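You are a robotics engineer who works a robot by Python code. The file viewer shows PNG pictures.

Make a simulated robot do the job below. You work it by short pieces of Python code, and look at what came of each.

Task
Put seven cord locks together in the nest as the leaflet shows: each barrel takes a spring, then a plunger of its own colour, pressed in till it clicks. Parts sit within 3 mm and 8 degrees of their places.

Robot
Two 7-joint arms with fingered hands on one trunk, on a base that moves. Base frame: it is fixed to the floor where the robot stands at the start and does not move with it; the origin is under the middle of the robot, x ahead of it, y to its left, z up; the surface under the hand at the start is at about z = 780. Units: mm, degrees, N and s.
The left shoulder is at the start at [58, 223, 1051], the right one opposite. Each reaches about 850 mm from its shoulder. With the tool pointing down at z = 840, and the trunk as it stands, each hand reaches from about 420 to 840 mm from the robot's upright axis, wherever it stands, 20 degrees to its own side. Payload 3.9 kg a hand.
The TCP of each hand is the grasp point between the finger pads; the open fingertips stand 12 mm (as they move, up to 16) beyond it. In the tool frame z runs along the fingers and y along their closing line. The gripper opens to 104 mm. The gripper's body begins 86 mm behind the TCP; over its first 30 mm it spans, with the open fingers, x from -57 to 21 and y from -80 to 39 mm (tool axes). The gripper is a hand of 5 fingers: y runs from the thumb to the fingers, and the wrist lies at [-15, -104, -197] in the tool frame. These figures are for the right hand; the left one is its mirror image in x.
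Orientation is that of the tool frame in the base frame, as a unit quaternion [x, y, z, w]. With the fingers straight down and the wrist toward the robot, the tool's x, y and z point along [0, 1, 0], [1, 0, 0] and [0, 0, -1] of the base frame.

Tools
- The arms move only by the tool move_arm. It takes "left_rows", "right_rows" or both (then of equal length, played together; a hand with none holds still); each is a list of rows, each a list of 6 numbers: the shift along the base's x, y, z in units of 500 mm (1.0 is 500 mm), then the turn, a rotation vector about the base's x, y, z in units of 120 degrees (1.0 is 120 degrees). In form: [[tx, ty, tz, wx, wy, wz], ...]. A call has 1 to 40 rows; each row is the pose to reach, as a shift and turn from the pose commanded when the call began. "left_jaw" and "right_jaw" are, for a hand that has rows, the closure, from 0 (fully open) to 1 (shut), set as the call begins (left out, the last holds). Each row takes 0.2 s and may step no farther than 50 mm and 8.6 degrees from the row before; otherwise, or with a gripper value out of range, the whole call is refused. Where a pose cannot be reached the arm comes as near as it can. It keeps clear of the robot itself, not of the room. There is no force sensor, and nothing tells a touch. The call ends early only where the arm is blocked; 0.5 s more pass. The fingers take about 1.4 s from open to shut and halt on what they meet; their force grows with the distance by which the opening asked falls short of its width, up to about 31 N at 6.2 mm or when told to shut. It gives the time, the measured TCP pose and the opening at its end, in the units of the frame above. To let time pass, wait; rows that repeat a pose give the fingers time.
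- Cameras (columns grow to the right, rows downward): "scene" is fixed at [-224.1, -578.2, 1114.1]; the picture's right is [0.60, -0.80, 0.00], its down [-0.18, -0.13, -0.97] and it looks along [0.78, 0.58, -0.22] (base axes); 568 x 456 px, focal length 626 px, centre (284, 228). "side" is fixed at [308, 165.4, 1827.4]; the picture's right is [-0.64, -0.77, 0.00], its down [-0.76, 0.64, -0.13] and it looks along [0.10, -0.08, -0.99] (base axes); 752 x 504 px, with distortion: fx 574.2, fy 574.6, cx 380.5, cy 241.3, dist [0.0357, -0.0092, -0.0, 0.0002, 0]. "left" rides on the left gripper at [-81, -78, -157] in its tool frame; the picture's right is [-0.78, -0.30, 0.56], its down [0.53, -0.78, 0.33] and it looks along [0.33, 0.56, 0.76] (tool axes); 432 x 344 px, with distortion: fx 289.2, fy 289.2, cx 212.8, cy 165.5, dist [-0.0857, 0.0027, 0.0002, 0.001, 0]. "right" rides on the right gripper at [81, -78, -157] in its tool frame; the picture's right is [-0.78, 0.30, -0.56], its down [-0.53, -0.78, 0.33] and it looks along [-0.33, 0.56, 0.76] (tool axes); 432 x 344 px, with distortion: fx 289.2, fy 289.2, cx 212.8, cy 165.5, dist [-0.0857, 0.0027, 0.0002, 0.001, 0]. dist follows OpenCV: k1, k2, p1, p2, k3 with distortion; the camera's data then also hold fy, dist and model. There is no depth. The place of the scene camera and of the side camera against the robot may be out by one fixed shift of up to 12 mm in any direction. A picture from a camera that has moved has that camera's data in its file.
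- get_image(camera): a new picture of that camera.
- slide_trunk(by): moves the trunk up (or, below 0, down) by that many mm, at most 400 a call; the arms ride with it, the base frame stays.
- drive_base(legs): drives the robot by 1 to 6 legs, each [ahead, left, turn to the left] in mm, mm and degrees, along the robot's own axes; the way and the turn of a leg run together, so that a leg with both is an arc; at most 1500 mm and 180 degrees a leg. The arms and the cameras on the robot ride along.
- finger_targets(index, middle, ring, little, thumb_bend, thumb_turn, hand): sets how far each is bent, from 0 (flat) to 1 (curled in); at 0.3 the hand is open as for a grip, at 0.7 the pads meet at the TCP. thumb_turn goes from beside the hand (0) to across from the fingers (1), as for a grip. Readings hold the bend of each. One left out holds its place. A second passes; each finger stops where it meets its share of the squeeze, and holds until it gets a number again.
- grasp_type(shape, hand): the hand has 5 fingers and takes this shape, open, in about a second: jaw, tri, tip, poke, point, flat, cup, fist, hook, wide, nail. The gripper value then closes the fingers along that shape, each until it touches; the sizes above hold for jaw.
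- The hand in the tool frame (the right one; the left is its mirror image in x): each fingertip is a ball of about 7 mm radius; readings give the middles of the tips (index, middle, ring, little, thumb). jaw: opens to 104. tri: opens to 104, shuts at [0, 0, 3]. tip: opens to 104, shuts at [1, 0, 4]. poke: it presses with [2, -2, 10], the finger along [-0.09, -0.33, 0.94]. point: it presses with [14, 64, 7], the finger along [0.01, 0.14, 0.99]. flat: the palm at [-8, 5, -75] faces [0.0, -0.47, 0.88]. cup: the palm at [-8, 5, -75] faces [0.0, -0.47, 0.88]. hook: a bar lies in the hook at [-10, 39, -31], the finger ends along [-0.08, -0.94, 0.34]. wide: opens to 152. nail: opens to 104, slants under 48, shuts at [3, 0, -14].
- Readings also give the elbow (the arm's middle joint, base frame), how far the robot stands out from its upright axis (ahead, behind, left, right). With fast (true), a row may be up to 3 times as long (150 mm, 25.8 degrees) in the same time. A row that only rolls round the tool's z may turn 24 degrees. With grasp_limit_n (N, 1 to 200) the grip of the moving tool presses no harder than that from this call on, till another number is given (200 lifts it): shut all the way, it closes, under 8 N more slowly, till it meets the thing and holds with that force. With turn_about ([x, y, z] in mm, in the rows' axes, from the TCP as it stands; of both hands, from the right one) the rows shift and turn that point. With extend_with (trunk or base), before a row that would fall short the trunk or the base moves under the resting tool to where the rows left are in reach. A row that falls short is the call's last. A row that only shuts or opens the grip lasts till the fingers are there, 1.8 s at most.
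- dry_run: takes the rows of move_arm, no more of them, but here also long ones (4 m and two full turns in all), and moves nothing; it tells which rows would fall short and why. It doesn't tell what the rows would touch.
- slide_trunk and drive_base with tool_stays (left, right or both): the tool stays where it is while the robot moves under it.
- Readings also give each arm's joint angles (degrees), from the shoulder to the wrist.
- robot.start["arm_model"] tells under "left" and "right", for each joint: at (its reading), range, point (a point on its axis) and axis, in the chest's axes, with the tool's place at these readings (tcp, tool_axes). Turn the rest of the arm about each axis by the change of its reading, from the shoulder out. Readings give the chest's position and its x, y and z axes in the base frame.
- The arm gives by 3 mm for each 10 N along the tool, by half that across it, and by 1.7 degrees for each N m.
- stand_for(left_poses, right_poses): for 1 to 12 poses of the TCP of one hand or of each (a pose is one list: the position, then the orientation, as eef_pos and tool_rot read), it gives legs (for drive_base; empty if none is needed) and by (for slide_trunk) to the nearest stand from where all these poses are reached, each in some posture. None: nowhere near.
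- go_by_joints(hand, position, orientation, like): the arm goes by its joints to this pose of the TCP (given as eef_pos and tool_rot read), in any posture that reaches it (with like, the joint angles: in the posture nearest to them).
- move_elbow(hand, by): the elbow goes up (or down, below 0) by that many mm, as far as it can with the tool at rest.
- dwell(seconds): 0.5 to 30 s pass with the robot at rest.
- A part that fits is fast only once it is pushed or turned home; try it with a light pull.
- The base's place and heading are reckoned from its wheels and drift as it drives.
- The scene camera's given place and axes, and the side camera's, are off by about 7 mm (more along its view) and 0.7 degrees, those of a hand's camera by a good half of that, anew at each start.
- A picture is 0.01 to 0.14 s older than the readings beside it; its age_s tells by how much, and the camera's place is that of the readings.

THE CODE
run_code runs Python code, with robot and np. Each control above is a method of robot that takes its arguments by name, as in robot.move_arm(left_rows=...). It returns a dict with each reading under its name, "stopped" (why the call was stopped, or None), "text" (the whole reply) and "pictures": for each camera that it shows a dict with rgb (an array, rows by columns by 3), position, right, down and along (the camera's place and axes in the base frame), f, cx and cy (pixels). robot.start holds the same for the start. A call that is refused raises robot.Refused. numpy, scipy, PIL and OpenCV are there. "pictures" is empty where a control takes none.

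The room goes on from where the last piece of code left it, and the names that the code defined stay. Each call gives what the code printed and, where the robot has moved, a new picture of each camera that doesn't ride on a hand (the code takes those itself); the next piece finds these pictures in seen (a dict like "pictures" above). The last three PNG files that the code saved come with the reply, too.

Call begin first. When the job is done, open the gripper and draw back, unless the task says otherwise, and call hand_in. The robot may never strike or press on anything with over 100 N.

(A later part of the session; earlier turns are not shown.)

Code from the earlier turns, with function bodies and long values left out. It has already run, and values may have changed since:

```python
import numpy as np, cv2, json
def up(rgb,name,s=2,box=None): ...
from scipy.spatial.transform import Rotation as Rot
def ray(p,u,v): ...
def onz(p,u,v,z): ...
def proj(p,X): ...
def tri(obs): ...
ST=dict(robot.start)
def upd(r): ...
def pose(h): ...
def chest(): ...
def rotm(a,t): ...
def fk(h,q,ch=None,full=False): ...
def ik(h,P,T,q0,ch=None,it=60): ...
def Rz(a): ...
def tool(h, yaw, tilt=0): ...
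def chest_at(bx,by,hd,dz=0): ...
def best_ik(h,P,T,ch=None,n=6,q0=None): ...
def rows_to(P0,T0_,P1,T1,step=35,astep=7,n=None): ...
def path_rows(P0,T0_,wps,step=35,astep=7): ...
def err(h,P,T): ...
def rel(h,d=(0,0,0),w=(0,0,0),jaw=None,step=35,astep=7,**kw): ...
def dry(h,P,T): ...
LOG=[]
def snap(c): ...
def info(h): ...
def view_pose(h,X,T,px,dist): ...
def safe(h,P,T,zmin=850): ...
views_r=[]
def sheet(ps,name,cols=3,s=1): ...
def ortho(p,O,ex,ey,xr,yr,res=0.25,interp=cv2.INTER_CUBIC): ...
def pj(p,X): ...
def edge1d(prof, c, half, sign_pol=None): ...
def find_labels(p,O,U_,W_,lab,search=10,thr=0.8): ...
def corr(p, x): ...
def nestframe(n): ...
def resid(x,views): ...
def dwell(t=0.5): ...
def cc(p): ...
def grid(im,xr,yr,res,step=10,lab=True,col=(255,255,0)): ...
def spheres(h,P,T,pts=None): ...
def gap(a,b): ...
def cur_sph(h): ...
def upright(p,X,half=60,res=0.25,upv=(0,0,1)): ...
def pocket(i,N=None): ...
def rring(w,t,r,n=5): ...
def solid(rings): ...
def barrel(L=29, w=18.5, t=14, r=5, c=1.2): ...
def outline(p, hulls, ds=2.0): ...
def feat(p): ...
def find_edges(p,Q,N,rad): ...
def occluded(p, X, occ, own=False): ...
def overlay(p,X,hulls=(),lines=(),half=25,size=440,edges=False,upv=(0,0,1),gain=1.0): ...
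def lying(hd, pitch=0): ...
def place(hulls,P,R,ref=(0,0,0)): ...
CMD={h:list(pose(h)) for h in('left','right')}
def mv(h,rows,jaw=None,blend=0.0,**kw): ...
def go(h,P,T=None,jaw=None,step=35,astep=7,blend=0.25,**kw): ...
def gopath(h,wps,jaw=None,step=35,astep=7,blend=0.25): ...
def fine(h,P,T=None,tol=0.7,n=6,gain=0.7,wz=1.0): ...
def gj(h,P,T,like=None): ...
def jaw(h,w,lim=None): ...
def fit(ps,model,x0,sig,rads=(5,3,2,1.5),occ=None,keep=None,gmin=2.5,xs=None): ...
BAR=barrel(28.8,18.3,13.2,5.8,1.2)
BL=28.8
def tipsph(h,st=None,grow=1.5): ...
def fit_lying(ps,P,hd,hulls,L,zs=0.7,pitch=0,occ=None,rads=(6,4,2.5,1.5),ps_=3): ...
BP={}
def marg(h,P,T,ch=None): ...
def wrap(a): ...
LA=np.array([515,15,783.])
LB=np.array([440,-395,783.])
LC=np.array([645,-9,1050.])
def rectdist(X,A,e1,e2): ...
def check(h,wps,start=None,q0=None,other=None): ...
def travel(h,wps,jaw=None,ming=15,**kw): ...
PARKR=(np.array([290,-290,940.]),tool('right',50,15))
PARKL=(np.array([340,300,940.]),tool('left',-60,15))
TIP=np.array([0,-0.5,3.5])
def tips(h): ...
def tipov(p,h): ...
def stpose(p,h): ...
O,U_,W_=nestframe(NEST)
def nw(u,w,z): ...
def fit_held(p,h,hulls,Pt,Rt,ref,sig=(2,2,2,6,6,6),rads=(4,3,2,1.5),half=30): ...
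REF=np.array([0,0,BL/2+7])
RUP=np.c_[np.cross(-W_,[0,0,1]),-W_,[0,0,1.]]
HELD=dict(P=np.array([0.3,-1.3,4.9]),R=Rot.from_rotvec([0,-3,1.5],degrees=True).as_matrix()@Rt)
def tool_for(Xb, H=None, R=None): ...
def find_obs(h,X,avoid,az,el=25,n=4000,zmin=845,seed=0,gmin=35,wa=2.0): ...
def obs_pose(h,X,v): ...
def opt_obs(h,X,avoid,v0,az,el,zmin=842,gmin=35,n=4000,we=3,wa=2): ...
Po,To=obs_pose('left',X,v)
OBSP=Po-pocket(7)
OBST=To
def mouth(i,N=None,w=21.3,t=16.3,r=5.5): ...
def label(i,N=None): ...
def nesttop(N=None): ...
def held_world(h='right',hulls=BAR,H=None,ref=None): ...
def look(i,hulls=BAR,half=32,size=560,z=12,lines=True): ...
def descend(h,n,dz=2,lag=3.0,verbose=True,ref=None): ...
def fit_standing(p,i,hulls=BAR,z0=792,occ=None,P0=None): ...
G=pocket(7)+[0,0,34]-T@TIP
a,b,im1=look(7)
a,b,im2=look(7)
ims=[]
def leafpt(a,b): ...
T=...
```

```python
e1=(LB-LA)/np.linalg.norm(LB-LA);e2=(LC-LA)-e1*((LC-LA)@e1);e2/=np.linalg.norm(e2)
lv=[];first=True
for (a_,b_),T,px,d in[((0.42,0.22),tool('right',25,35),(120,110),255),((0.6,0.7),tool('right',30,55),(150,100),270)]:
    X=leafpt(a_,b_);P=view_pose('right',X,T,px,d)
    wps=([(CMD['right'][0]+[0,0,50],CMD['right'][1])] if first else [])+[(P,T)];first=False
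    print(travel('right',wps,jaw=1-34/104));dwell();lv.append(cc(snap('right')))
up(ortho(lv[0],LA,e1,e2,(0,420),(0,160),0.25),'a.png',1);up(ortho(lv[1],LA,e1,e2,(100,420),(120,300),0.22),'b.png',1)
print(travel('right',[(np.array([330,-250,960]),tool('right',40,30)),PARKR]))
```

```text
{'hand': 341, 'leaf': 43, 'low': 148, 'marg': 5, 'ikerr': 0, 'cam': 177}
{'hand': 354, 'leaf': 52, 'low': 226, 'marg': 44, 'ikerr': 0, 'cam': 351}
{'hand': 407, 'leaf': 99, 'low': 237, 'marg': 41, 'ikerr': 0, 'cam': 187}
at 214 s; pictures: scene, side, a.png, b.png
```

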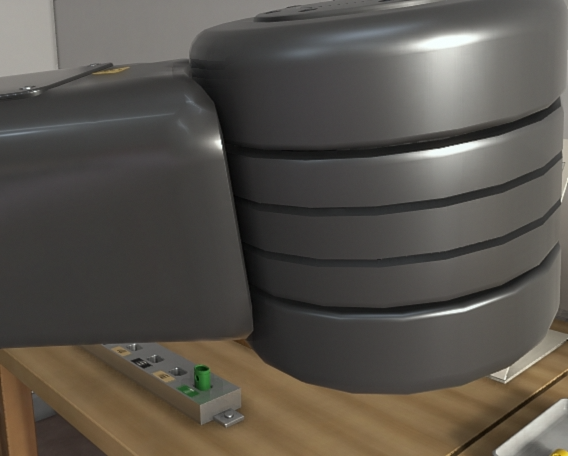

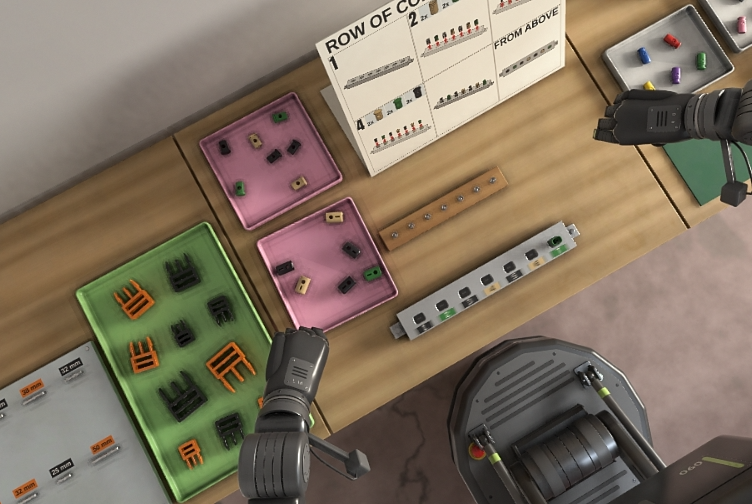

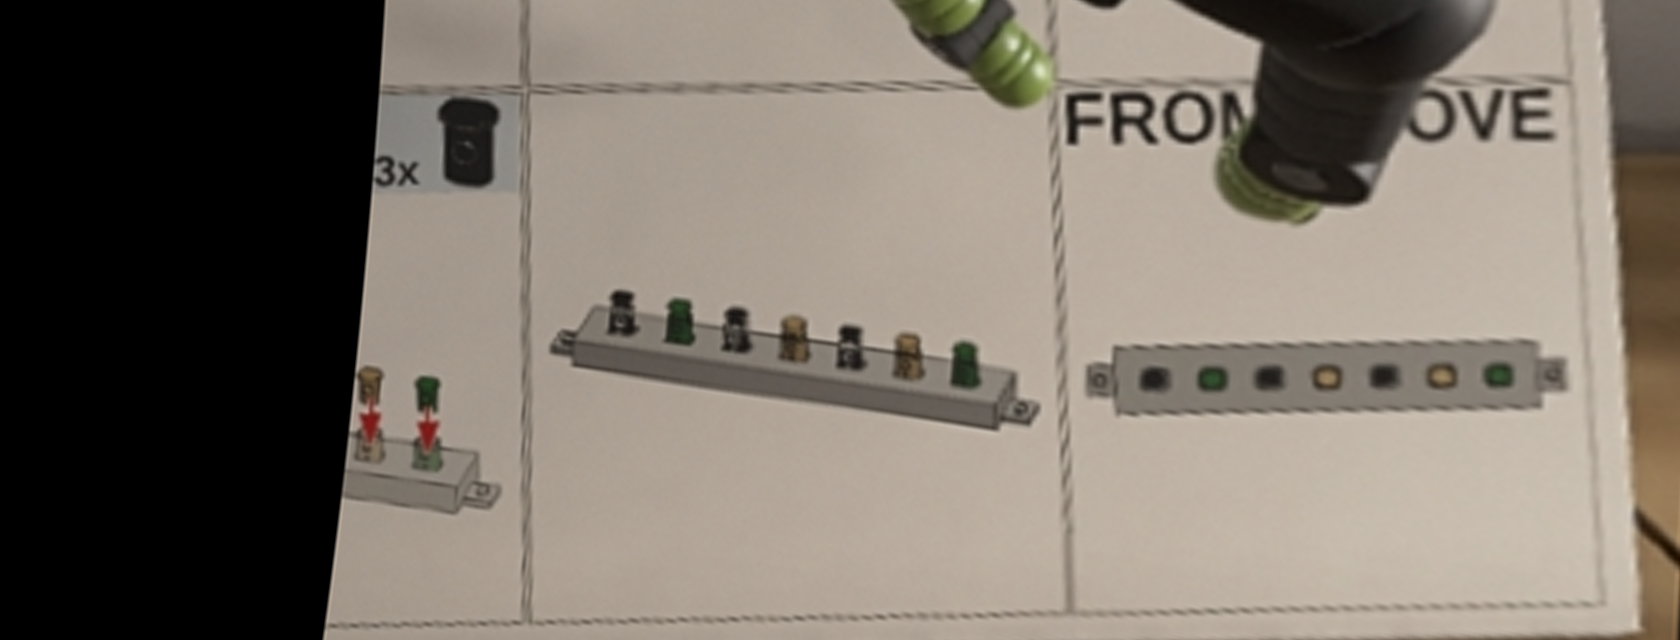

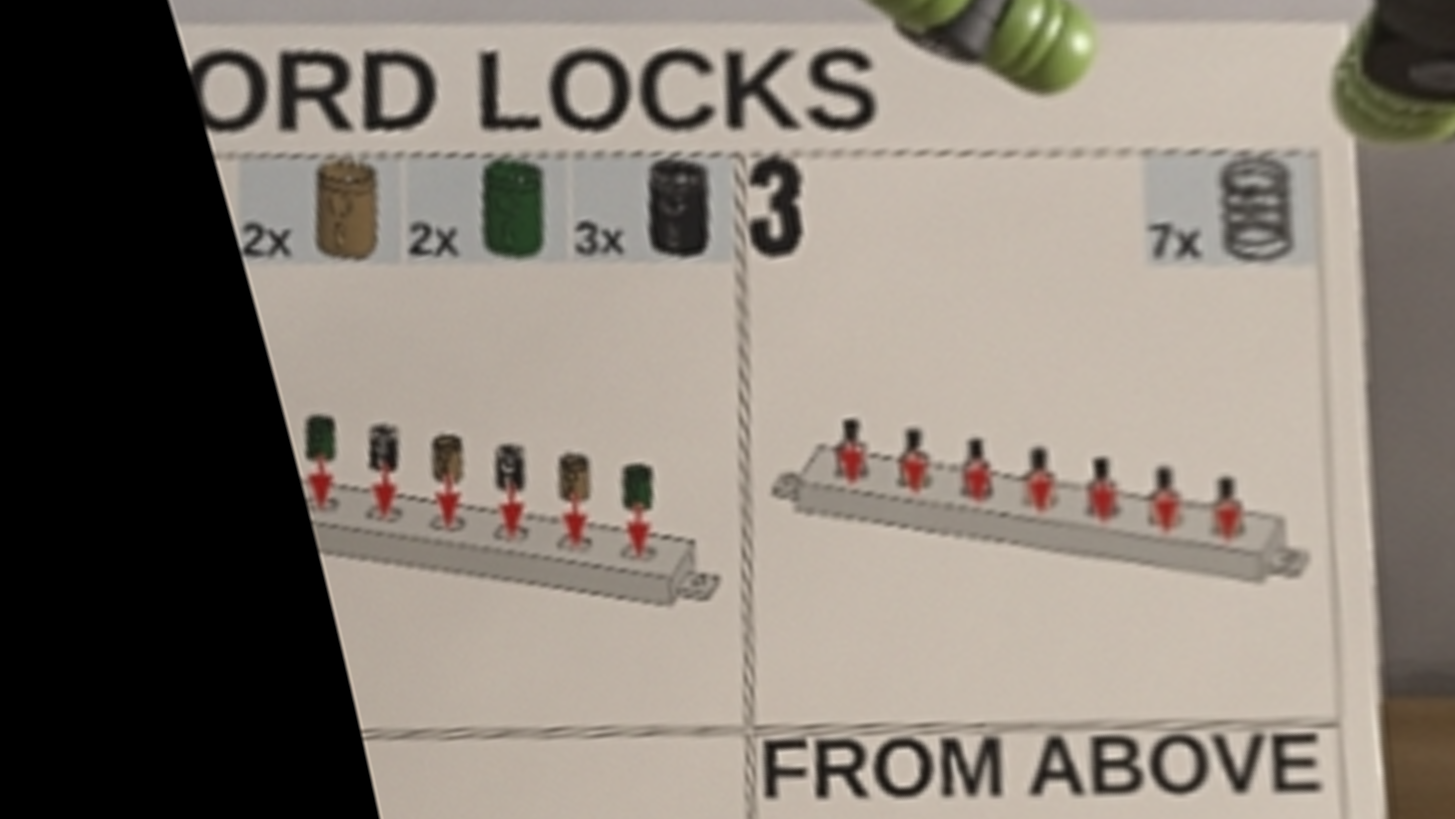

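```python
STG=nw(-30,82,786.3)
def grip(h,lim):
    jaw(h,0,lim);dwell(1.2)
def left_pick(P,hd,side,tilt,hulls=BAR,L=BL,opening=32,along=0,ztip=793.0,lim=6,pitch=0,h='left',hover=34):
    T=tool(h,wrap(hd+side),tilt)
    travel(h,[(P+[0,0,95],T),(P+[0,0,hover],T)],jaw=1-opening/104);dwell()
    a=cc(snap(h));P2,hd2,q,ims=fit_lying([a],P,hd,hulls,L,occ=tipsph(h),zs=0.4,pitch=pitch);print('seen',P2,round(hd2,1),q['n'],q['med'])
    if q['n']<25 or np.linalg.norm(P2-P)>7 or abs(hd2-hd)>10: sheet(ims,'a.png',1);raise RuntimeError('fit doubtful')
    T=tool(h,wrap(hd2+side),tilt);G=P2+Rz(hd2)@[along,0,0];G[2]=ztip;G=G-T@TIP
    go(h,G+[0,0,13],T,step=12);fine(h,G+[0,0,13],T,1.0,3)
    rel(h,[0,0,G[2]-CMD[h][0][2]],step=3);print('at',pose(h)[0]-G,tips(h)[:,2])
    if pose(h)[0][2]-G[2]>3: raise RuntimeError('held up')
    grip(h,lim);P_,T_=pose(h);w0=ST[h+'_width']
    rel(h,[0,0,10],step=4);dwell();b=cc(snap(h))
    o=fit_held(b,h,hulls,T_.T@(P2-P_),T_.T@lying(hd2,pitch),np.array([0,0,L/2]),sig=(1.5,1.5,1.5,5,5,5));print('held',w0,ST[h+'_width'],o[0],o[2],o[3]['n'],o[3]['med'])
    return dict(P=T_.T@(P2-P_),hd=hd2,side=side,tilt=tilt,ztcp=P_[2]-P2[2]),ims+[o[4]]
def left_put(g,S,H,hulls=BAR,L=BL,pitch=0,h='left',opening=31,park=True):
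    Td=tool(h,wrap(H+g['side']),g['tilt']);Pd=S-Td@g['P']
    P_,T_=CMD[h];mid=(P_+Pd)/2;mid[2]=870;w=Rot.from_matrix(Td@T_.T).as_rotvec();Tm=Rot.from_rotvec(w/2).as_matrix()@T_
    up_=P_.copy();up_[2]=850
    travel(h,[(up_,T_),(mid,Tm),(Pd+[0,0,58],Td),(Pd+[0,0,12],Td)],step=25,astep=6);fine(h,Pd+[0,0,12],Td,1.5,2)
    rel(h,[0,0,Pd[2]-0.5-CMD[h][0][2]],step=3);print('put',pose(h)[0]-Pd,ST[h+'_width'])
    jaw(h,opening);dwell();rel(h,[0,0,28],step=8);dwell()
    a=cc(snap(h));Pl,hdl,q,ims=fit_lying([a],S,H,hulls,L,occ=tipsph(h),zs=0.5,pitch=pitch);print('lies',Pl,round(hdl,1),q['n'],q['med'])
    if park: travel(h,[(CMD[h][0]+[0,0,55],CMD[h][1]),PARKL if h=='left' else PARKR])
    return Pl,hdl,ims
BP[2][0][2]=790
g,ims=left_pick(*BP[2],90,5)
sheet(ims,'a.png',2,1.3)
```

```text
seen [435.63 245.18 790.38] -61.7 64 0.28
at [ 0.69  0.25 -0.19] [792.85 793.03]
held 13.2 13.3 [ 0.82 -2.1   6.4 ] [ 1.44 -0.86  0.7 ] 29 0.12
at 226 s; pictures: scene, side, a.png
```

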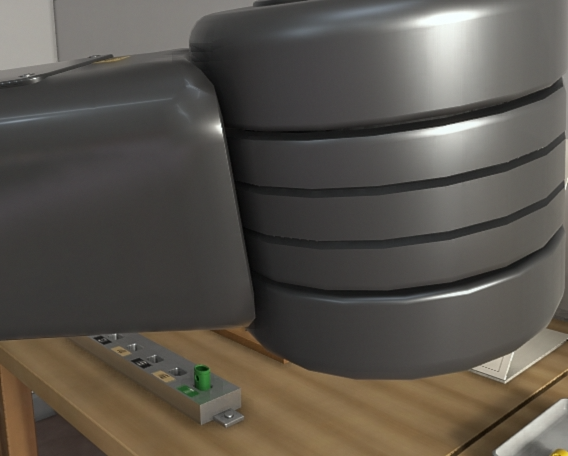

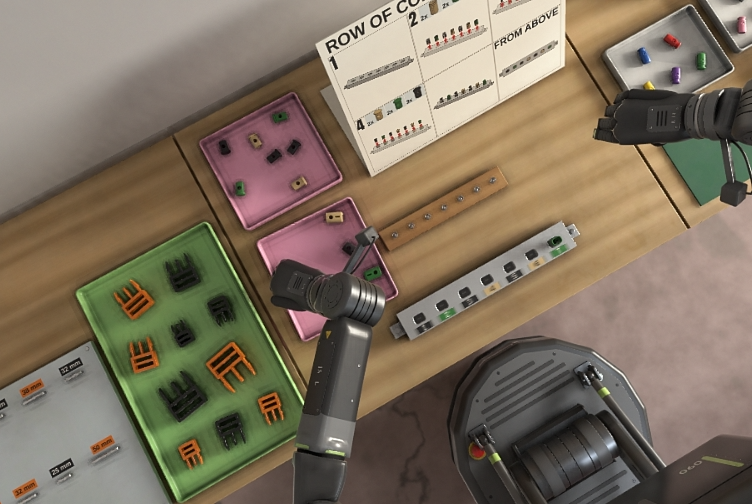

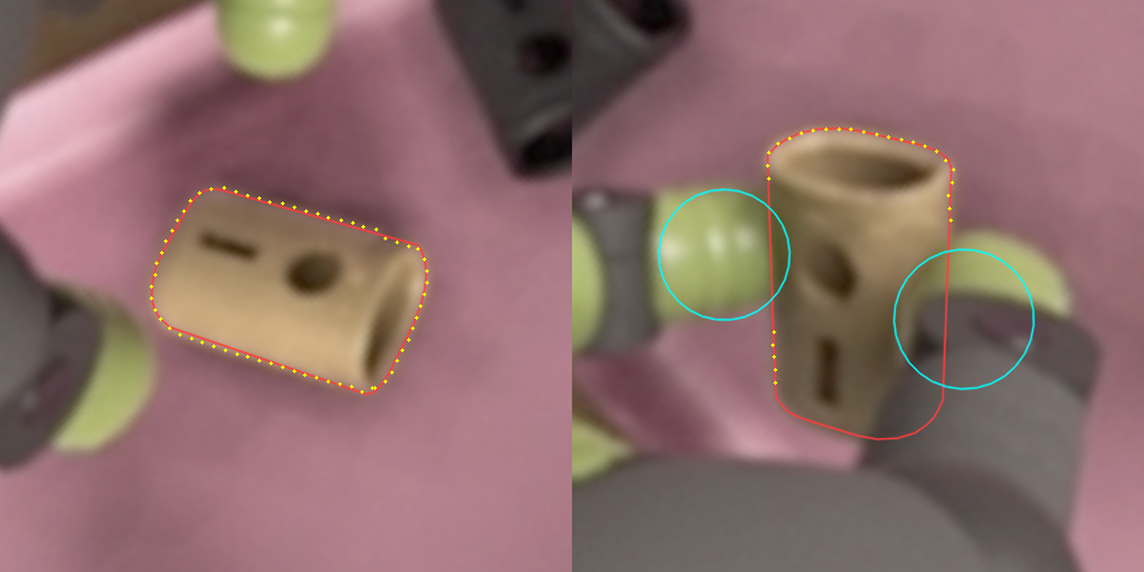

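```python
def right_regrip(Pl,hdl,hulls=BAR,L=BL,zc=786.8,along=7.5,ztip=788.9,lim=8,pitch=0,tilt=-35,opening=32,via=True):
    global HELD,REF
    h='right';TP=tool(h,hdl+90,tilt);hv=Rz(hdl)@[1,0,0];Pl=np.r_[Pl[:2],zc]
    wps=([(Pl+[0,-70,115],tool(h,hdl+100,-10))] if via else [])+[(Pl+hv*30+[0,0,60],TP),(Pl+hv*30+[0,0,28],TP)]
    travel(h,wps,jaw=1-opening/104);dwell()
    b=cc(snap(h));Pr,hdr,q,ims=fit_lying([b],Pl,hdl,hulls,L,occ=tipsph(h),zs=0.3,pitch=pitch,rads=(4,3,2,1.5),ps_=2);print('seen',Pr,round(hdr,1),q['n'],q['med'])
    if q['n']<20 or np.linalg.norm(Pr-Pl)>6 or abs(hdr-hdl)>7: sheet(ims,'a.png',1);raise RuntimeError('fit doubtful')
    hv=Rz(hdr)@[1,0,0];TP=tool(h,hdr+90,tilt);G=Pr+hv*along;G[2]=ztip;G=G-TP@TIP
    go(h,G+[0,0,10],TP,step=12);fine(h,G+[0,0,10],TP,0.9,4)
    rel(h,[0,0,G[2]-CMD[h][0][2]],step=3);print('at',pose(h)[0]-G,tips(h)[:,2])
    if pose(h)[0][2]-G[2]>3: raise RuntimeError('held up')
    grip(h,lim);P_,T_=pose(h);w0=ST[h+'_width']
    REF=np.array([0,0,L/2+along]);Rl=lying(hdr,pitch);Pt=T_.T@(Pr+Rl[:,2]*along-P_);Pt[1]=-1.2;Rt=T_.T@Rl
    rel(h,[0,0,12],step=4);dwell();b=cc(snap(h))
    o=fit_held(b,h,hulls,Pt,Rt,REF,sig=(1.5,1,1.2,3,5,2));print('held',w0,ST[h+'_width'],o[0],o[2],o[3]['n'],o[3]['med'])
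    HELD=dict(P=o[0],R=o[1]);return ims+[o[4]]
def carry_up(i,z,observe=True):
    Pi,Ti=tool_for(pocket(i)+[0,0,z]);P_,T_=CMD['right']
    up_=P_.copy();up_[2]=860;mid=(P_+Pi)/2;mid[2]=max(885,Pi[2]+40)
    travel('right',[(up_,T_),(mid,tool('right',45,10)),(Pi+[0,0,35],Ti),(Pi,Ti)],step=25,astep=6)
    if observe:
        Po=pocket(i)+OBSP;travel('left',[(Po+[0,100,55],OBST),(Po,OBST)])
    fine('right',Pi,Ti,1.0,3);dwell()
Pl,hdl,im1=left_put(g,STG,-95)
im2=right_regrip(Pl,hdl)
sheet(im1+im2,'a.png',3,1.2)
```

```text
put [ 1.49  0.57 -0.12] 12.9
lies [319.82   3.95 786.45] -93.3 51 0.12
seen [319.63   6.27 786.86] -94.2 58 0.17
at [1.17 0.25 0.53] [788.62 789.79]
held 16.8 14.8 [-1.39 -2.5   6.32] [0.14 3.43 0.09] 36 0.09
at 250 s; pictures: scene, side, a.png
```

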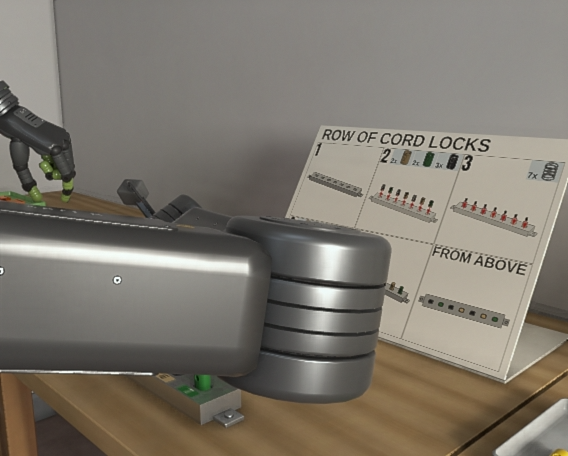

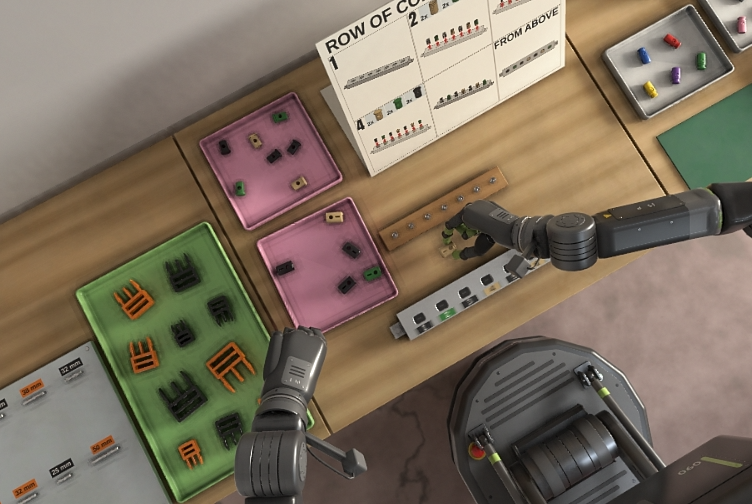

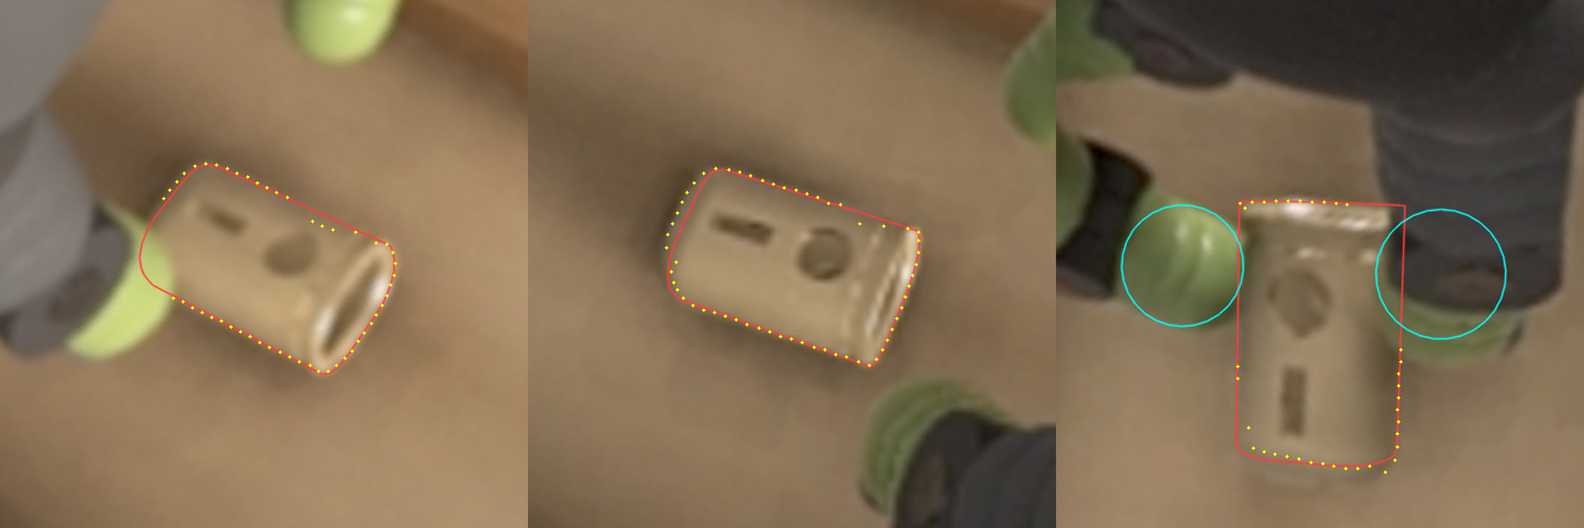

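```python
def rect(c,a,b): return np.array([c+U_*s*a+W_*t*b for s,t in[(1,1),(-1,1),(-1,-1),(1,-1)]])
def mouth2(i,w,t,r,dw=0,du=0):
    R=rring(w,t,r);return pocket(i)+np.outer(R[:,0]+du,U_)+np.outer(R[:,1]+dw,W_)
vs=[cc(views_r[k]) for k in(0,1,2,5,8,9)];items=[(j,'top',0) for j in range(len(vs))]+[(j,kind,i) for j in range(len(vs)) for kind in('lab','mouth') for i in(3,5,6)]
def model(x,k):
    j,kind,i=items[k];d=x[12+3*j:15+3*j]
    if kind=='top':return [rect(pocket(4)+U_*x[0]+W_*x[1],x[2],x[3])+d]
    if kind=='lab':return [rect(pocket(i)-W_*18,x[4],x[5])+d]
    return [mouth2(i,x[6],x[7],x[8],x[9],x[10])+d]
x,q=fit([dict(vs[j],F=feat(vs[j])) for j,_,_ in items],model,np.r_[0,0,171,26,15,5.75,21.3,16.3,5,0,0,0,np.zeros(18)],[2]*12+[0.7]*18,rads=(2.5,1.5))
print(x[:12],q['n'],q['med'])
ND=x[:12].copy()
carry_up(6,9)
```

```text
[ -0.26   1.11 171.26  25.09  15.31   5.96  19.68  14.97   4.15  -0.39   0.67  -0.  ] 2571 0.18
at 261 s; pictures: scene, side
```

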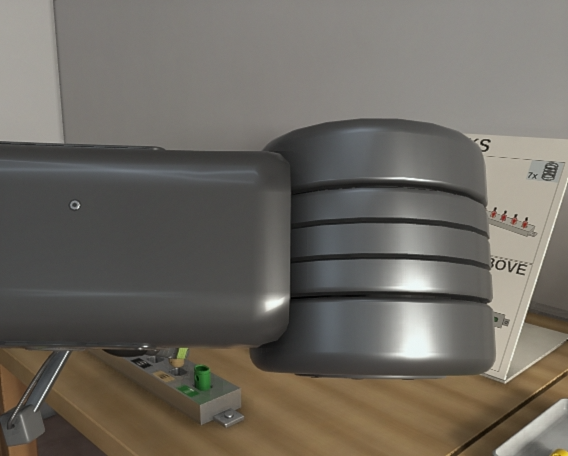

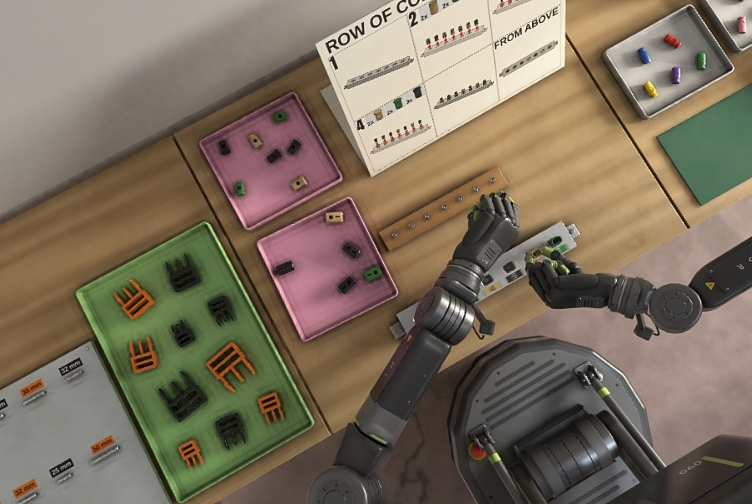

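```python
STAND={7}
def colsph(X,z0,z1,r): return np.array([np.r_[X[:2],z,r] for z in np.arange(z0,z1+1,4)])
def nest_items(i,cam):
    its=[rect(pocket(4)+U_*ND[0]+W_*ND[1],ND[2],ND[3])]
    for j in(i-1,i,i+1):
        if 1<=j<=7:
            its.append(rect(pocket(j)-W_*18,ND[4],ND[5]))
    if i not in STAND: its.append(mouth2(i,*ND[6:11]))
    return its
def register(p,i,occ):
    its=nest_items(i,p['cam']);feat(p)
    n=pocket(i)-p['position'];n/=np.linalg.norm(n);e1=np.cross(n,[0,0,1]);e1/=np.linalg.norm(e1);e2=np.cross(e1,n);B=np.c_[e1,e2,n]
    occ=np.vstack([occ]+[colsph(pocket(j),808,815,10.5) for j in STAND])
    x,q=fit([dict(p) for _ in its],lambda x,k:[its[k]+B@x],np.zeros(3),[2,2,0.7],rads=(4,2.5,1.5),occ=occ,keep=lambda X,k:np.linalg.norm(X-pocket(i),axis=1)<70,gmin=2.0)
    r=dict(p);r['position']=p['position']-B@x;return r,x,q,its
def measure(i,hulls=BAR,zkeep=803,half=32,zc=14,sig=(1.5,1.5,1.5,4,4,2)):
    P_,T_=pose('right');Pp=P_+T_@HELD['P'];Rp=T_@HELD['R']
    fing=tipsph('right',grow=2.5);bot=Pp-Rp@REF
    occ=np.vstack([fing,colsph(bot,bot[2]+6,Pp[2]+5,11)])
    ps=[];its=None
    for c in('right','left'):
        p,x,q,its=register(cc(snap(c)),i,occ);ps.append(p);print(c,'shift',x,q['n'],q['med'],end=' | ')
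    def model(x,k): return place(hulls,x[:3],Rot.from_rotvec(x[3:6],degrees=True).as_matrix()@Rp,REF)
    sh=ps[0]['position']-cc(LOG[-2])['position']
    x,q=fit(ps,model,np.r_[Pp+sh,0,0,0],sig,rads=(4,2.5,1.5),occ=fing+np.r_[sh,0],keep=lambda X,k:X[:,2]>zkeep)
    R=Rot.from_rotvec(x[3:6],degrees=True).as_matrix()@Rp;bot=x[:3]-R@REF;d=bot-pocket(i)
    w=Rot.from_matrix(RUP@R.T).as_rotvec(degrees=True)
    print('\n bottom u %.1f w %.1f z %.1f; turn needed about u %.1f w %.1f z %.1f'%(d@U_,d@W_,d[2],w@U_,w@W_,w[2]),q['n'],q['med'])
    ims=[overlay(p,pocket(i)+[0,0,zc],model(x,0),its,half=half,size=560,gain=1.4,edges=True) for p in ps]
    return dict(bot=bot,R=R,w=w,d=d,ims=ims,ps=ps,P=P_,T=T_)
m=measure(6);sheet(m['ims'],'a.png',2,1.4)
```

```text
right shift [ 3.31  1.31 -0.11] 191 0.41 | left shift [ 0.6  -0.65  0.42] 61 0.24 | 
 bottom u -5.1 w -1.8 z 8.0; turn needed about u 0.8 w -2.5 z 0.4 48 0.25
at 261 s; pictures: a.png
```

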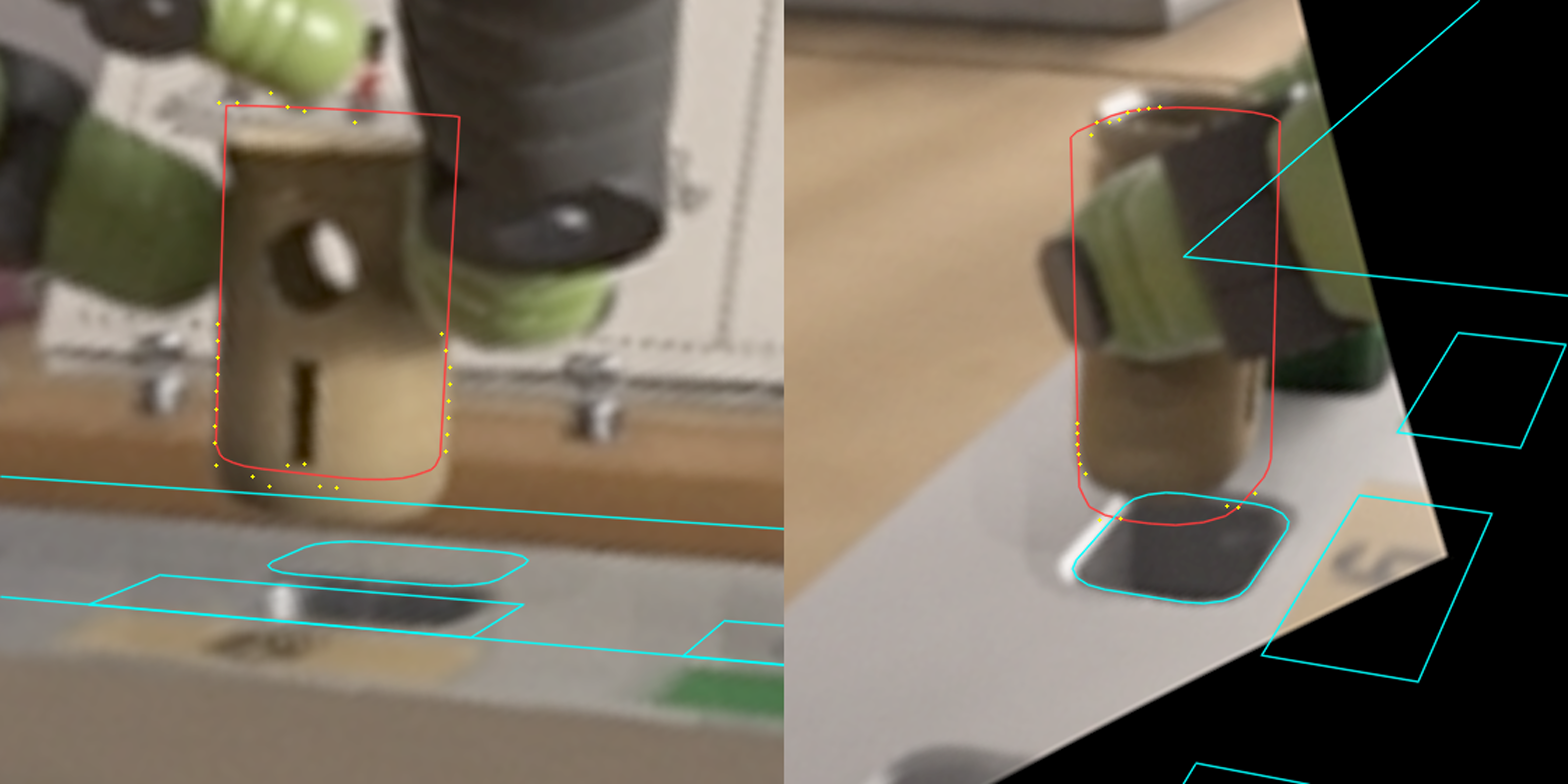

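```python
ND[[0,1,2,3]]=[0,0,171.2,26.1]
def grads(p):
    if 'G' not in p:
        F=cv2.GaussianBlur(feat(p),(0,0),0.7);p['G']=(cv2.Sobel(F,cv2.CV_32F,1,0,ksize=3)/8,cv2.Sobel(F,cv2.CV_32F,0,1,ksize=3)/8)
    return p['G']
def samples(p,hullsets,occ=None,keep=None):
    Qs=[];Ns=[]
    for Hs in hullsets:
        S,Q,N=outline(p,Hs,1.5)
        if len(S)==0:continue
        X=np.array([Hs[k][i]*(1-t)+Hs[k][j]*t for k,i,j,t in S]);m=~occluded(p,X,occ)
        if keep is not None:m&=keep(X,0)
        m&=(Q[:,0]>3)&(Q[:,0]<428)&(Q[:,1]>3)&(Q[:,1]<340)
        Qs.append(Q[m]);Ns.append(N[m])
    return np.vstack(Qs),np.vstack(Ns)
def coarse(p,hullsets,Xc,occ=None,keep=None,R=4.5,sd=3.5,sat=5.0):
    gx,gy=grads(p);Q,N=samples(p,hullsets,occ,keep)
    n=Xc-p['position'];n/=np.linalg.norm(n);e1=np.cross(n,[0,0,1]);e1/=np.linalg.norm(e1);e2=np.cross(n,e1)
    if len(Q)<5:return np.zeros(3)
    u0=pj(p,Xc)[0];J=np.c_[pj(p,Xc+e1)[0]-u0,pj(p,Xc+e2)[0]-u0]
    s=np.arange(-R,R+.01,0.3);A,B=np.meshgrid(s,s);D=np.c_[A.ravel(),B.ravel()]
    pts=(Q[None]+(D@J.T)[:,None]).astype(np.float32)
    g=np.linalg.norm(cv2.remap(gx,pts[...,0],pts[...,1],cv2.INTER_LINEAR)*N[None,:,:1]+cv2.remap(gy,pts[...,0],pts[...,1],cv2.INTER_LINEAR)*N[None,:,1:],axis=2)
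    sc=np.tanh(g/sat).mean(1)*np.exp(-0.15*(D**2).sum(1)/sd**2);d=D[sc.argmax()]
    return e1*d[0]+e2*d[1]
def lineseg(a,b,n=2): return np.array([a,b])
def register(p,i,occ,extra=()):
    its=nest_items(i,p['cam'])+list(extra);grads(p)
    n=pocket(i)-p['position'];n/=np.linalg.norm(n);e1=np.cross(n,[0,0,1]);e1/=np.linalg.norm(e1);e2=np.cross(e1,n);B=np.c_[e1,e2,n]
    occ=np.vstack([occ]+[colsph(pocket(j),808,815,10.5) for j in STAND])
    kp=lambda X,k:np.linalg.norm(X-pocket(i),axis=1)<75
    d=coarse(p,[[H] for H in its],pocket(i),occ,kp)
    x,q=fit([dict(p) for _ in its],lambda x,k:[its[k]+B@x],np.zeros(3),[3,3,0.5],rads=(1.5,1.2),occ=occ,keep=kp,gmin=1.5,xs=B.T@d)
    r=dict(p);r['position']=p['position']-B@x;return r,x,q,its
cir=np.linspace(0,2*np.pi,16,endpoint=False)
BFEAT=[np.array([[s*1.0,6.55,z] for s,z in[(1,4.6),(-1,4.6),(-1,12.6),(1,12.6)]]),np.c_[3.2*np.cos(cir),np.full(16,6.45),19.6+3.2*np.sin(cir)]]
def measure(i,hulls=BAR,feats=BFEAT,zkeep=803,half=32,zc=14,sig=(2,2,2,4,4,2),reg=None,org=None):
    P_,T_=pose('right');Pp=P_+T_@HELD['P'];Rp=T_@HELD['R']
    fing=tipsph('right',grow=2.0);bot=Pp-Rp@REF
    occ=np.vstack([fing,colsph(bot,bot[2]+6,Pp[2]+5,11)])
    ps=[];its=None;raw=[cc(snap(c)) for c in('right','left')]
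    for p0 in raw:
        p,x,q,its=(reg or register)(p0,i,occ);ps.append(p);print(p['cam'],'shift',x,q['n'],q['med'],end=' | ')
    sh=ps[0]['position']-raw[0]['position'];fing=fing+np.r_[sh,0];kp=lambda X,k:X[:,2]>zkeep
    Pp=Pp+sh
    Pp=Pp+coarse(ps[0],[place(hulls,Pp,Rp,REF)]+[place([f],Pp,Rp,REF) for f in feats],Pp-[0,0,10],fing,kp,R=3)
    d=coarse(ps[1],[place(hulls,Pp,Rp,REF)],Pp-[0,0,10],fing,kp,R=3.5)
    n0=Pp-ps[0]['position'];n0/=np.linalg.norm(n0);n1=Pp-ps[1]['position'];e=np.cross(n1,[0,0,1]);e/=np.linalg.norm(e)
    Pp=Pp+n0*(d@e)/(n0@e)
    sets=[(0,hulls),(1,hulls)]+[(0,[f]) for f in feats];pp=[dict(ps[k]) for k,_ in sets]
    def model(x,k): return place(sets[k][1],x[:3]+(x[6]*np.array([0,0,1.]) if sets[k][0]==1 else 0),Rot.from_rotvec(x[3:6],degrees=True).as_matrix()@Rp,REF)
    x,q=fit(pp,model,np.r_[Pp,0,0,0,0],list(sig)+[0.8],rads=(2.5,1.5,1.2),occ=fing,keep=kp,gmin=1.5)
    R=Rot.from_rotvec(x[3:6],degrees=True).as_matrix()@Rp;bot=x[:3]-R@REF;d=bot-(pocket(i) if org is None else org)
    w=Rot.from_matrix(RUP@R.T).as_rotvec(degrees=True)
    print('\n bottom u %.1f w %.1f z %.1f; turn needed about u %.1f w %.1f z %.1f; dz %.1f'%(d@U_,d@W_,d[2],w@U_,w@W_,w[2],x[6]),q['n'],q['med'])
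    ims=[overlay(pp[k],pocket(i)+[0,0,zc],model(x,k)+([model(x,2+j)[0] for j in range(len(feats))] if k==0 else []),its,half=half,size=560,gain=1.4,edges=True) for k in(0,1)]
    return dict(bot=bot,R=R,w=w,d=d,ims=ims,ps=ps,P=P_,T=T_)
m=measure(6);sheet(m['ims'],'a.png',2,1.4)
```

```text
right shift [ 0.55 -1.75 -0.13] 289 0.35 | left shift [ 0.57 -0.66  0.28] 55 0.17 | 
 bottom u -2.3 w -0.5 z 7.8; turn needed about u 0.2 w -1.9 z -2.7; dz 0.9 109 0.23
at 261 s; pictures: a.png
```

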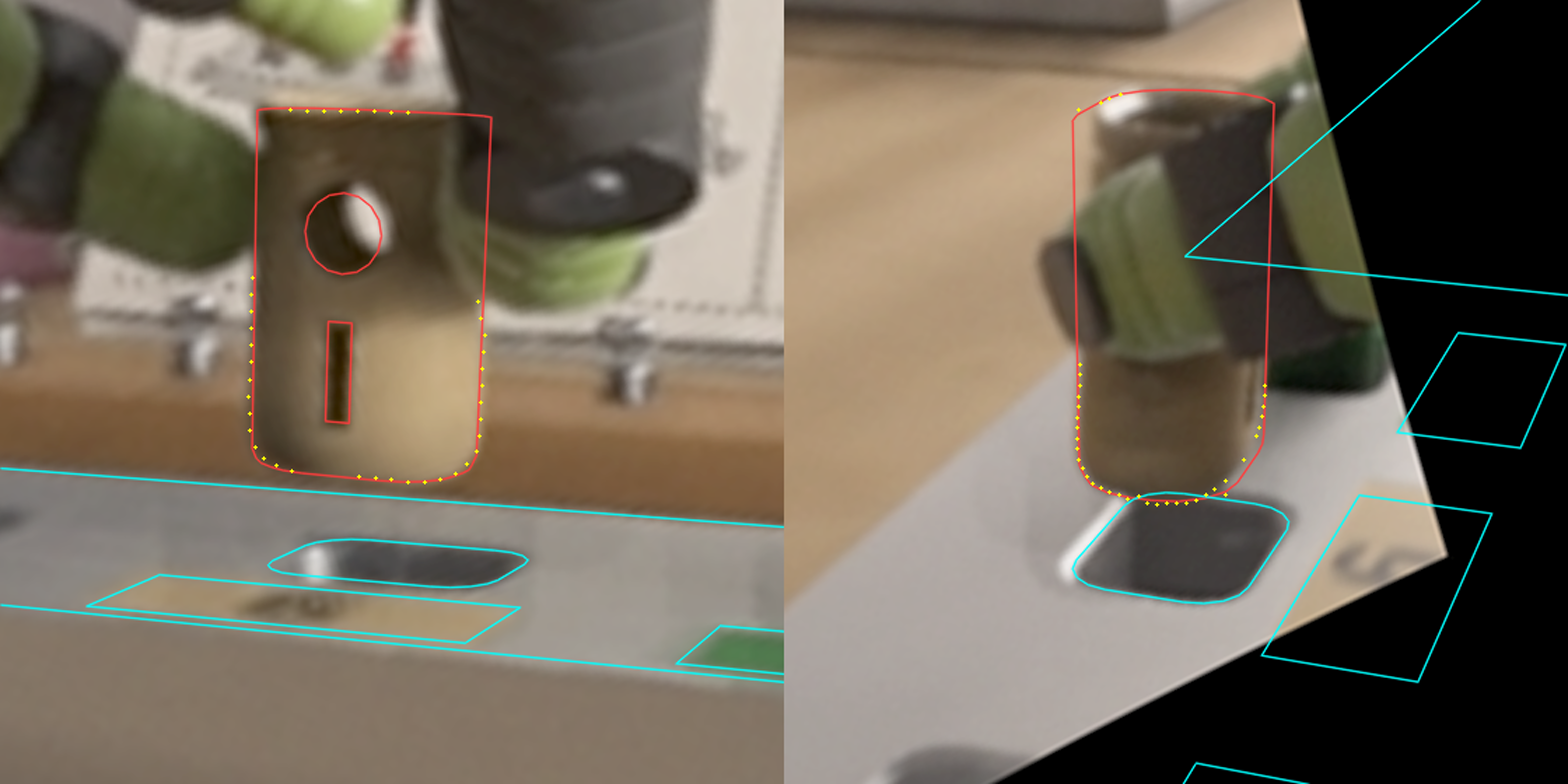

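```python
def align(m,z,rot=0.8,tol=0.6,n=5):
    Rw=Rot.from_rotvec(m['w']*rot,degrees=True).as_matrix()
    tb=m['bot']-m['d']+[0,0,z];P=tb+Rw@(m['P']-m['bot']);T=Rw@m['T']
    e,w=err('right',P,T);rel('right',e,w,step=5,astep=3)
    e=fine('right',P,None,tol,n,0.6,wz=0.4);return P,e
def push_in(P,depth,dz=2.0,lag=3.5,gain=0.4):
    # go down by depth from P, steering gently toward the line
    z0=P[2]
    while CMD['right'][0][2]>z0-depth+0.05:
        e=P-pose('right')[0];e[2]=0
        if np.linalg.norm(CMD['right'][0][:2]+gain*e[:2]-P[:2])>2.0: e*=0
        rel('right',gain*e+[0,0,-min(dz,CMD['right'][0][2]-(z0-depth))]);d=pose('right')[0]-P;l=pose('right')[0][2]-CMD['right'][0][2]
        print('(%.1f %.1f %.1f|%.1f)'%(d@U_,d@W_,d[2],l),end=' ')
        if l>lag: print('lag!');return False
    print();return True
P,e=align(m,3.0);print(e);dwell()
m=measure(6);ims=m['ims']
if np.hypot(m['d']@U_,m['d']@W_)<1.6:
    P=m['P']-m['d']+[0,0,m['d'][2]]
    ok=push_in(P,m['d'][2]+9.0)
    a,b,im=look(6);ims=ims+im
sheet(ims,'a.png',2,1.2)
```

```text
[-0.47  0.22  0.71]
right shift [-0.46 -1.46  0.04] 264 0.39 | left shift [ 0.51 -0.75  0.19] 47 0.21 | 
 bottom u -0.1 w -0.5 z 2.9; turn needed about u 0.9 w -0.3 z 1.7; dz 0.9 108 0.21
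(-2.0 -1.7 -2.3|-1.1) (-0.6 -1.3 -4.9|-1.7) (0.7 0.1 -6.0|-0.8) (-1.6 0.1 -7.6|-0.4) (1.1 -0.5 -9.5|-0.3) (-0.1 -1.2 -11.1|0.1) (0.7 0.0 -13.2|-1.3)
at 267 s; pictures: scene, side, a.png
```

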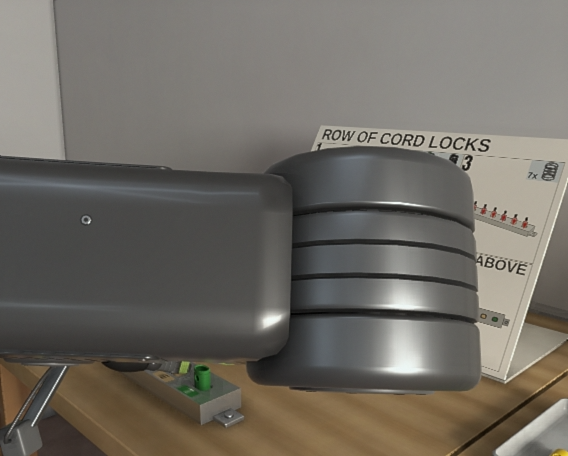

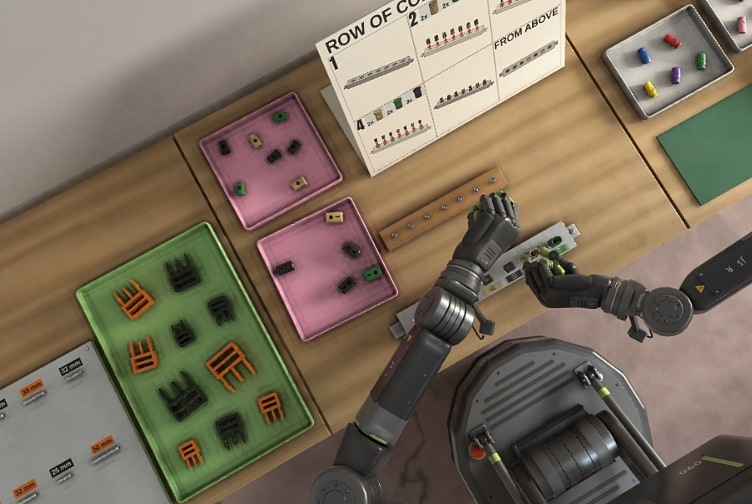

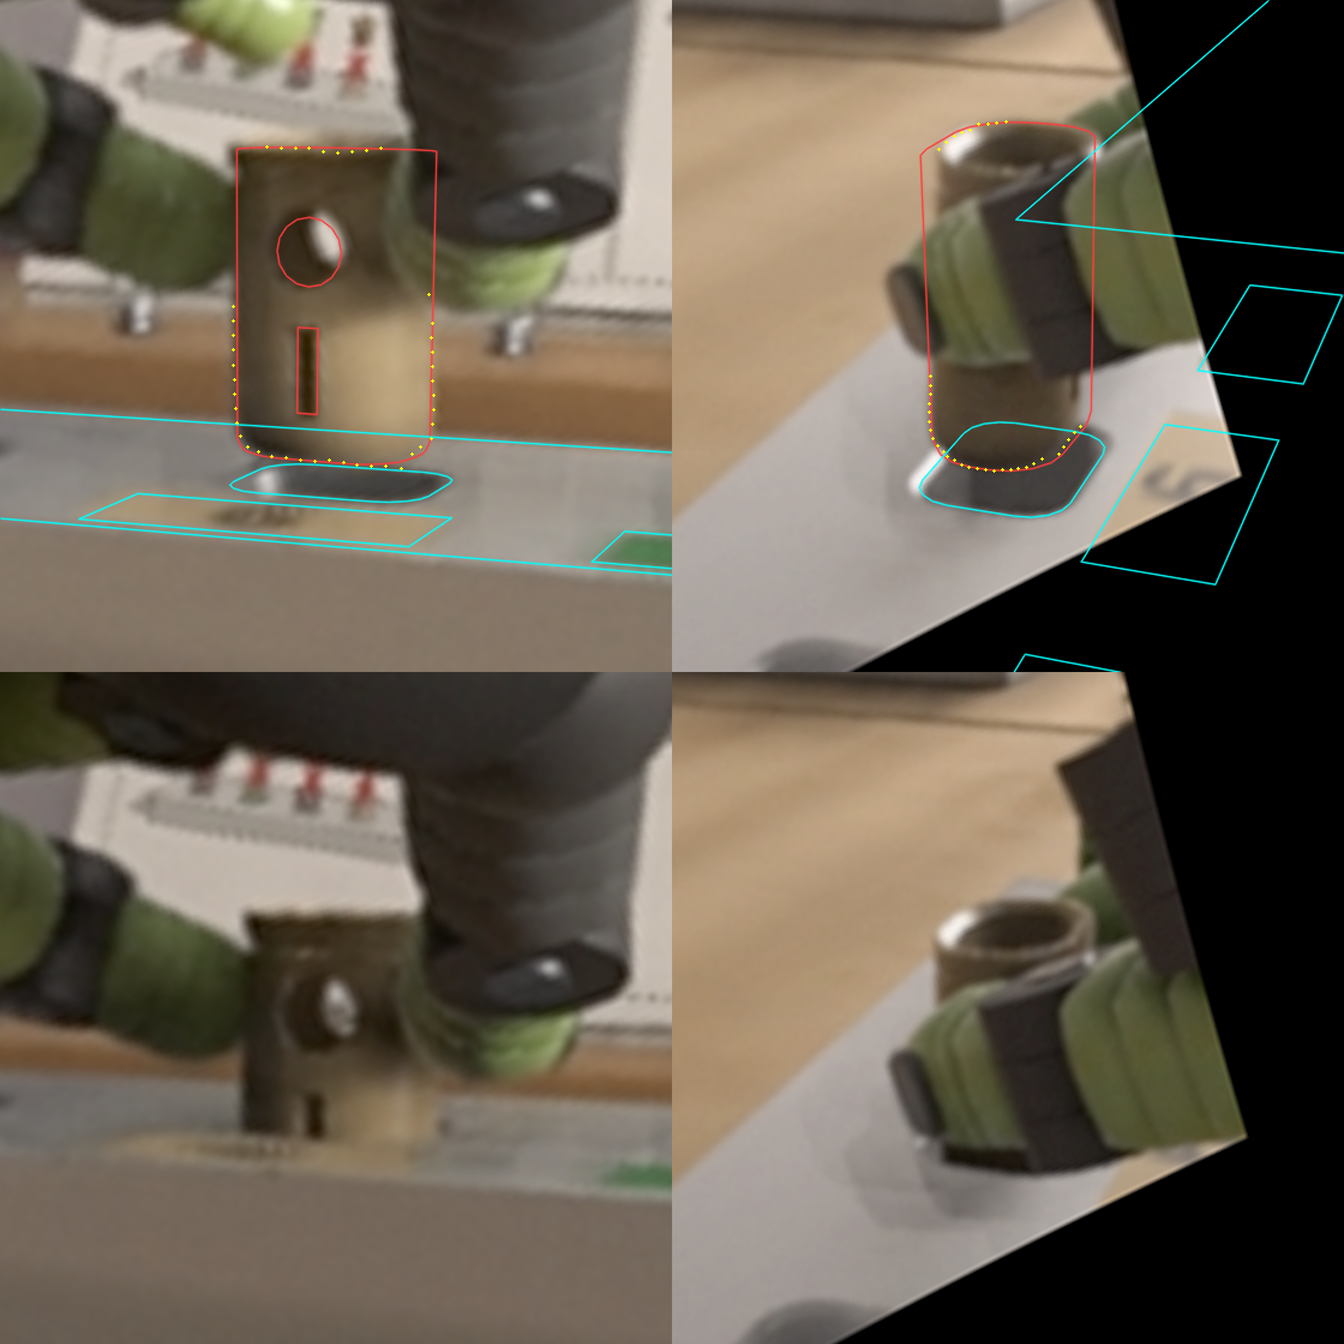

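```python
def release(i,opening=27):
    jaw('right',opening);dwell();rel('right',[0,0,34],step=6);dwell();STAND.add(i)
    a,b,im=look(i)
    for p in(a,b):
        pr,x,q,its=register(p,i,tipsph('right'));x,q,_=fit_standing(pr,i,occ=tipsph('right'));print('stands',x-pocket(i),q['n'],q['med'])
    return im
def clear_hands(i):
    travel('left',[(CMD['left'][0]+[0,100,55],CMD['left'][1]),PARKL])
    travel('right',[(CMD['right'][0]+[20,-10,45],CMD['right'][1]),PARKR])
im=release(6);clear_hands(6)
BP[5][0][2]=790
g,ims=left_pick(*BP[5],-90,10)
sheet(im+[cv2.resize(x,(560,560)) for x in ims],'a.png',2,1.1)
```

```text
stands [ -0.64  -0.75 -10.34] 35 0.16
stands [ -0.07  -2.51 -10.7 ] 51 0.2
seen [428.39 140.09 789.99] 13.3 47 0.11
at [-0.71 -0.36 -0.15] [791.84 793.85]
held 14.8 14.7 [-0.23  0.1   6.71] [ 2.   -1.4  -0.78] 25 0.14
at 287 s; pictures: scene, side, a.png
```

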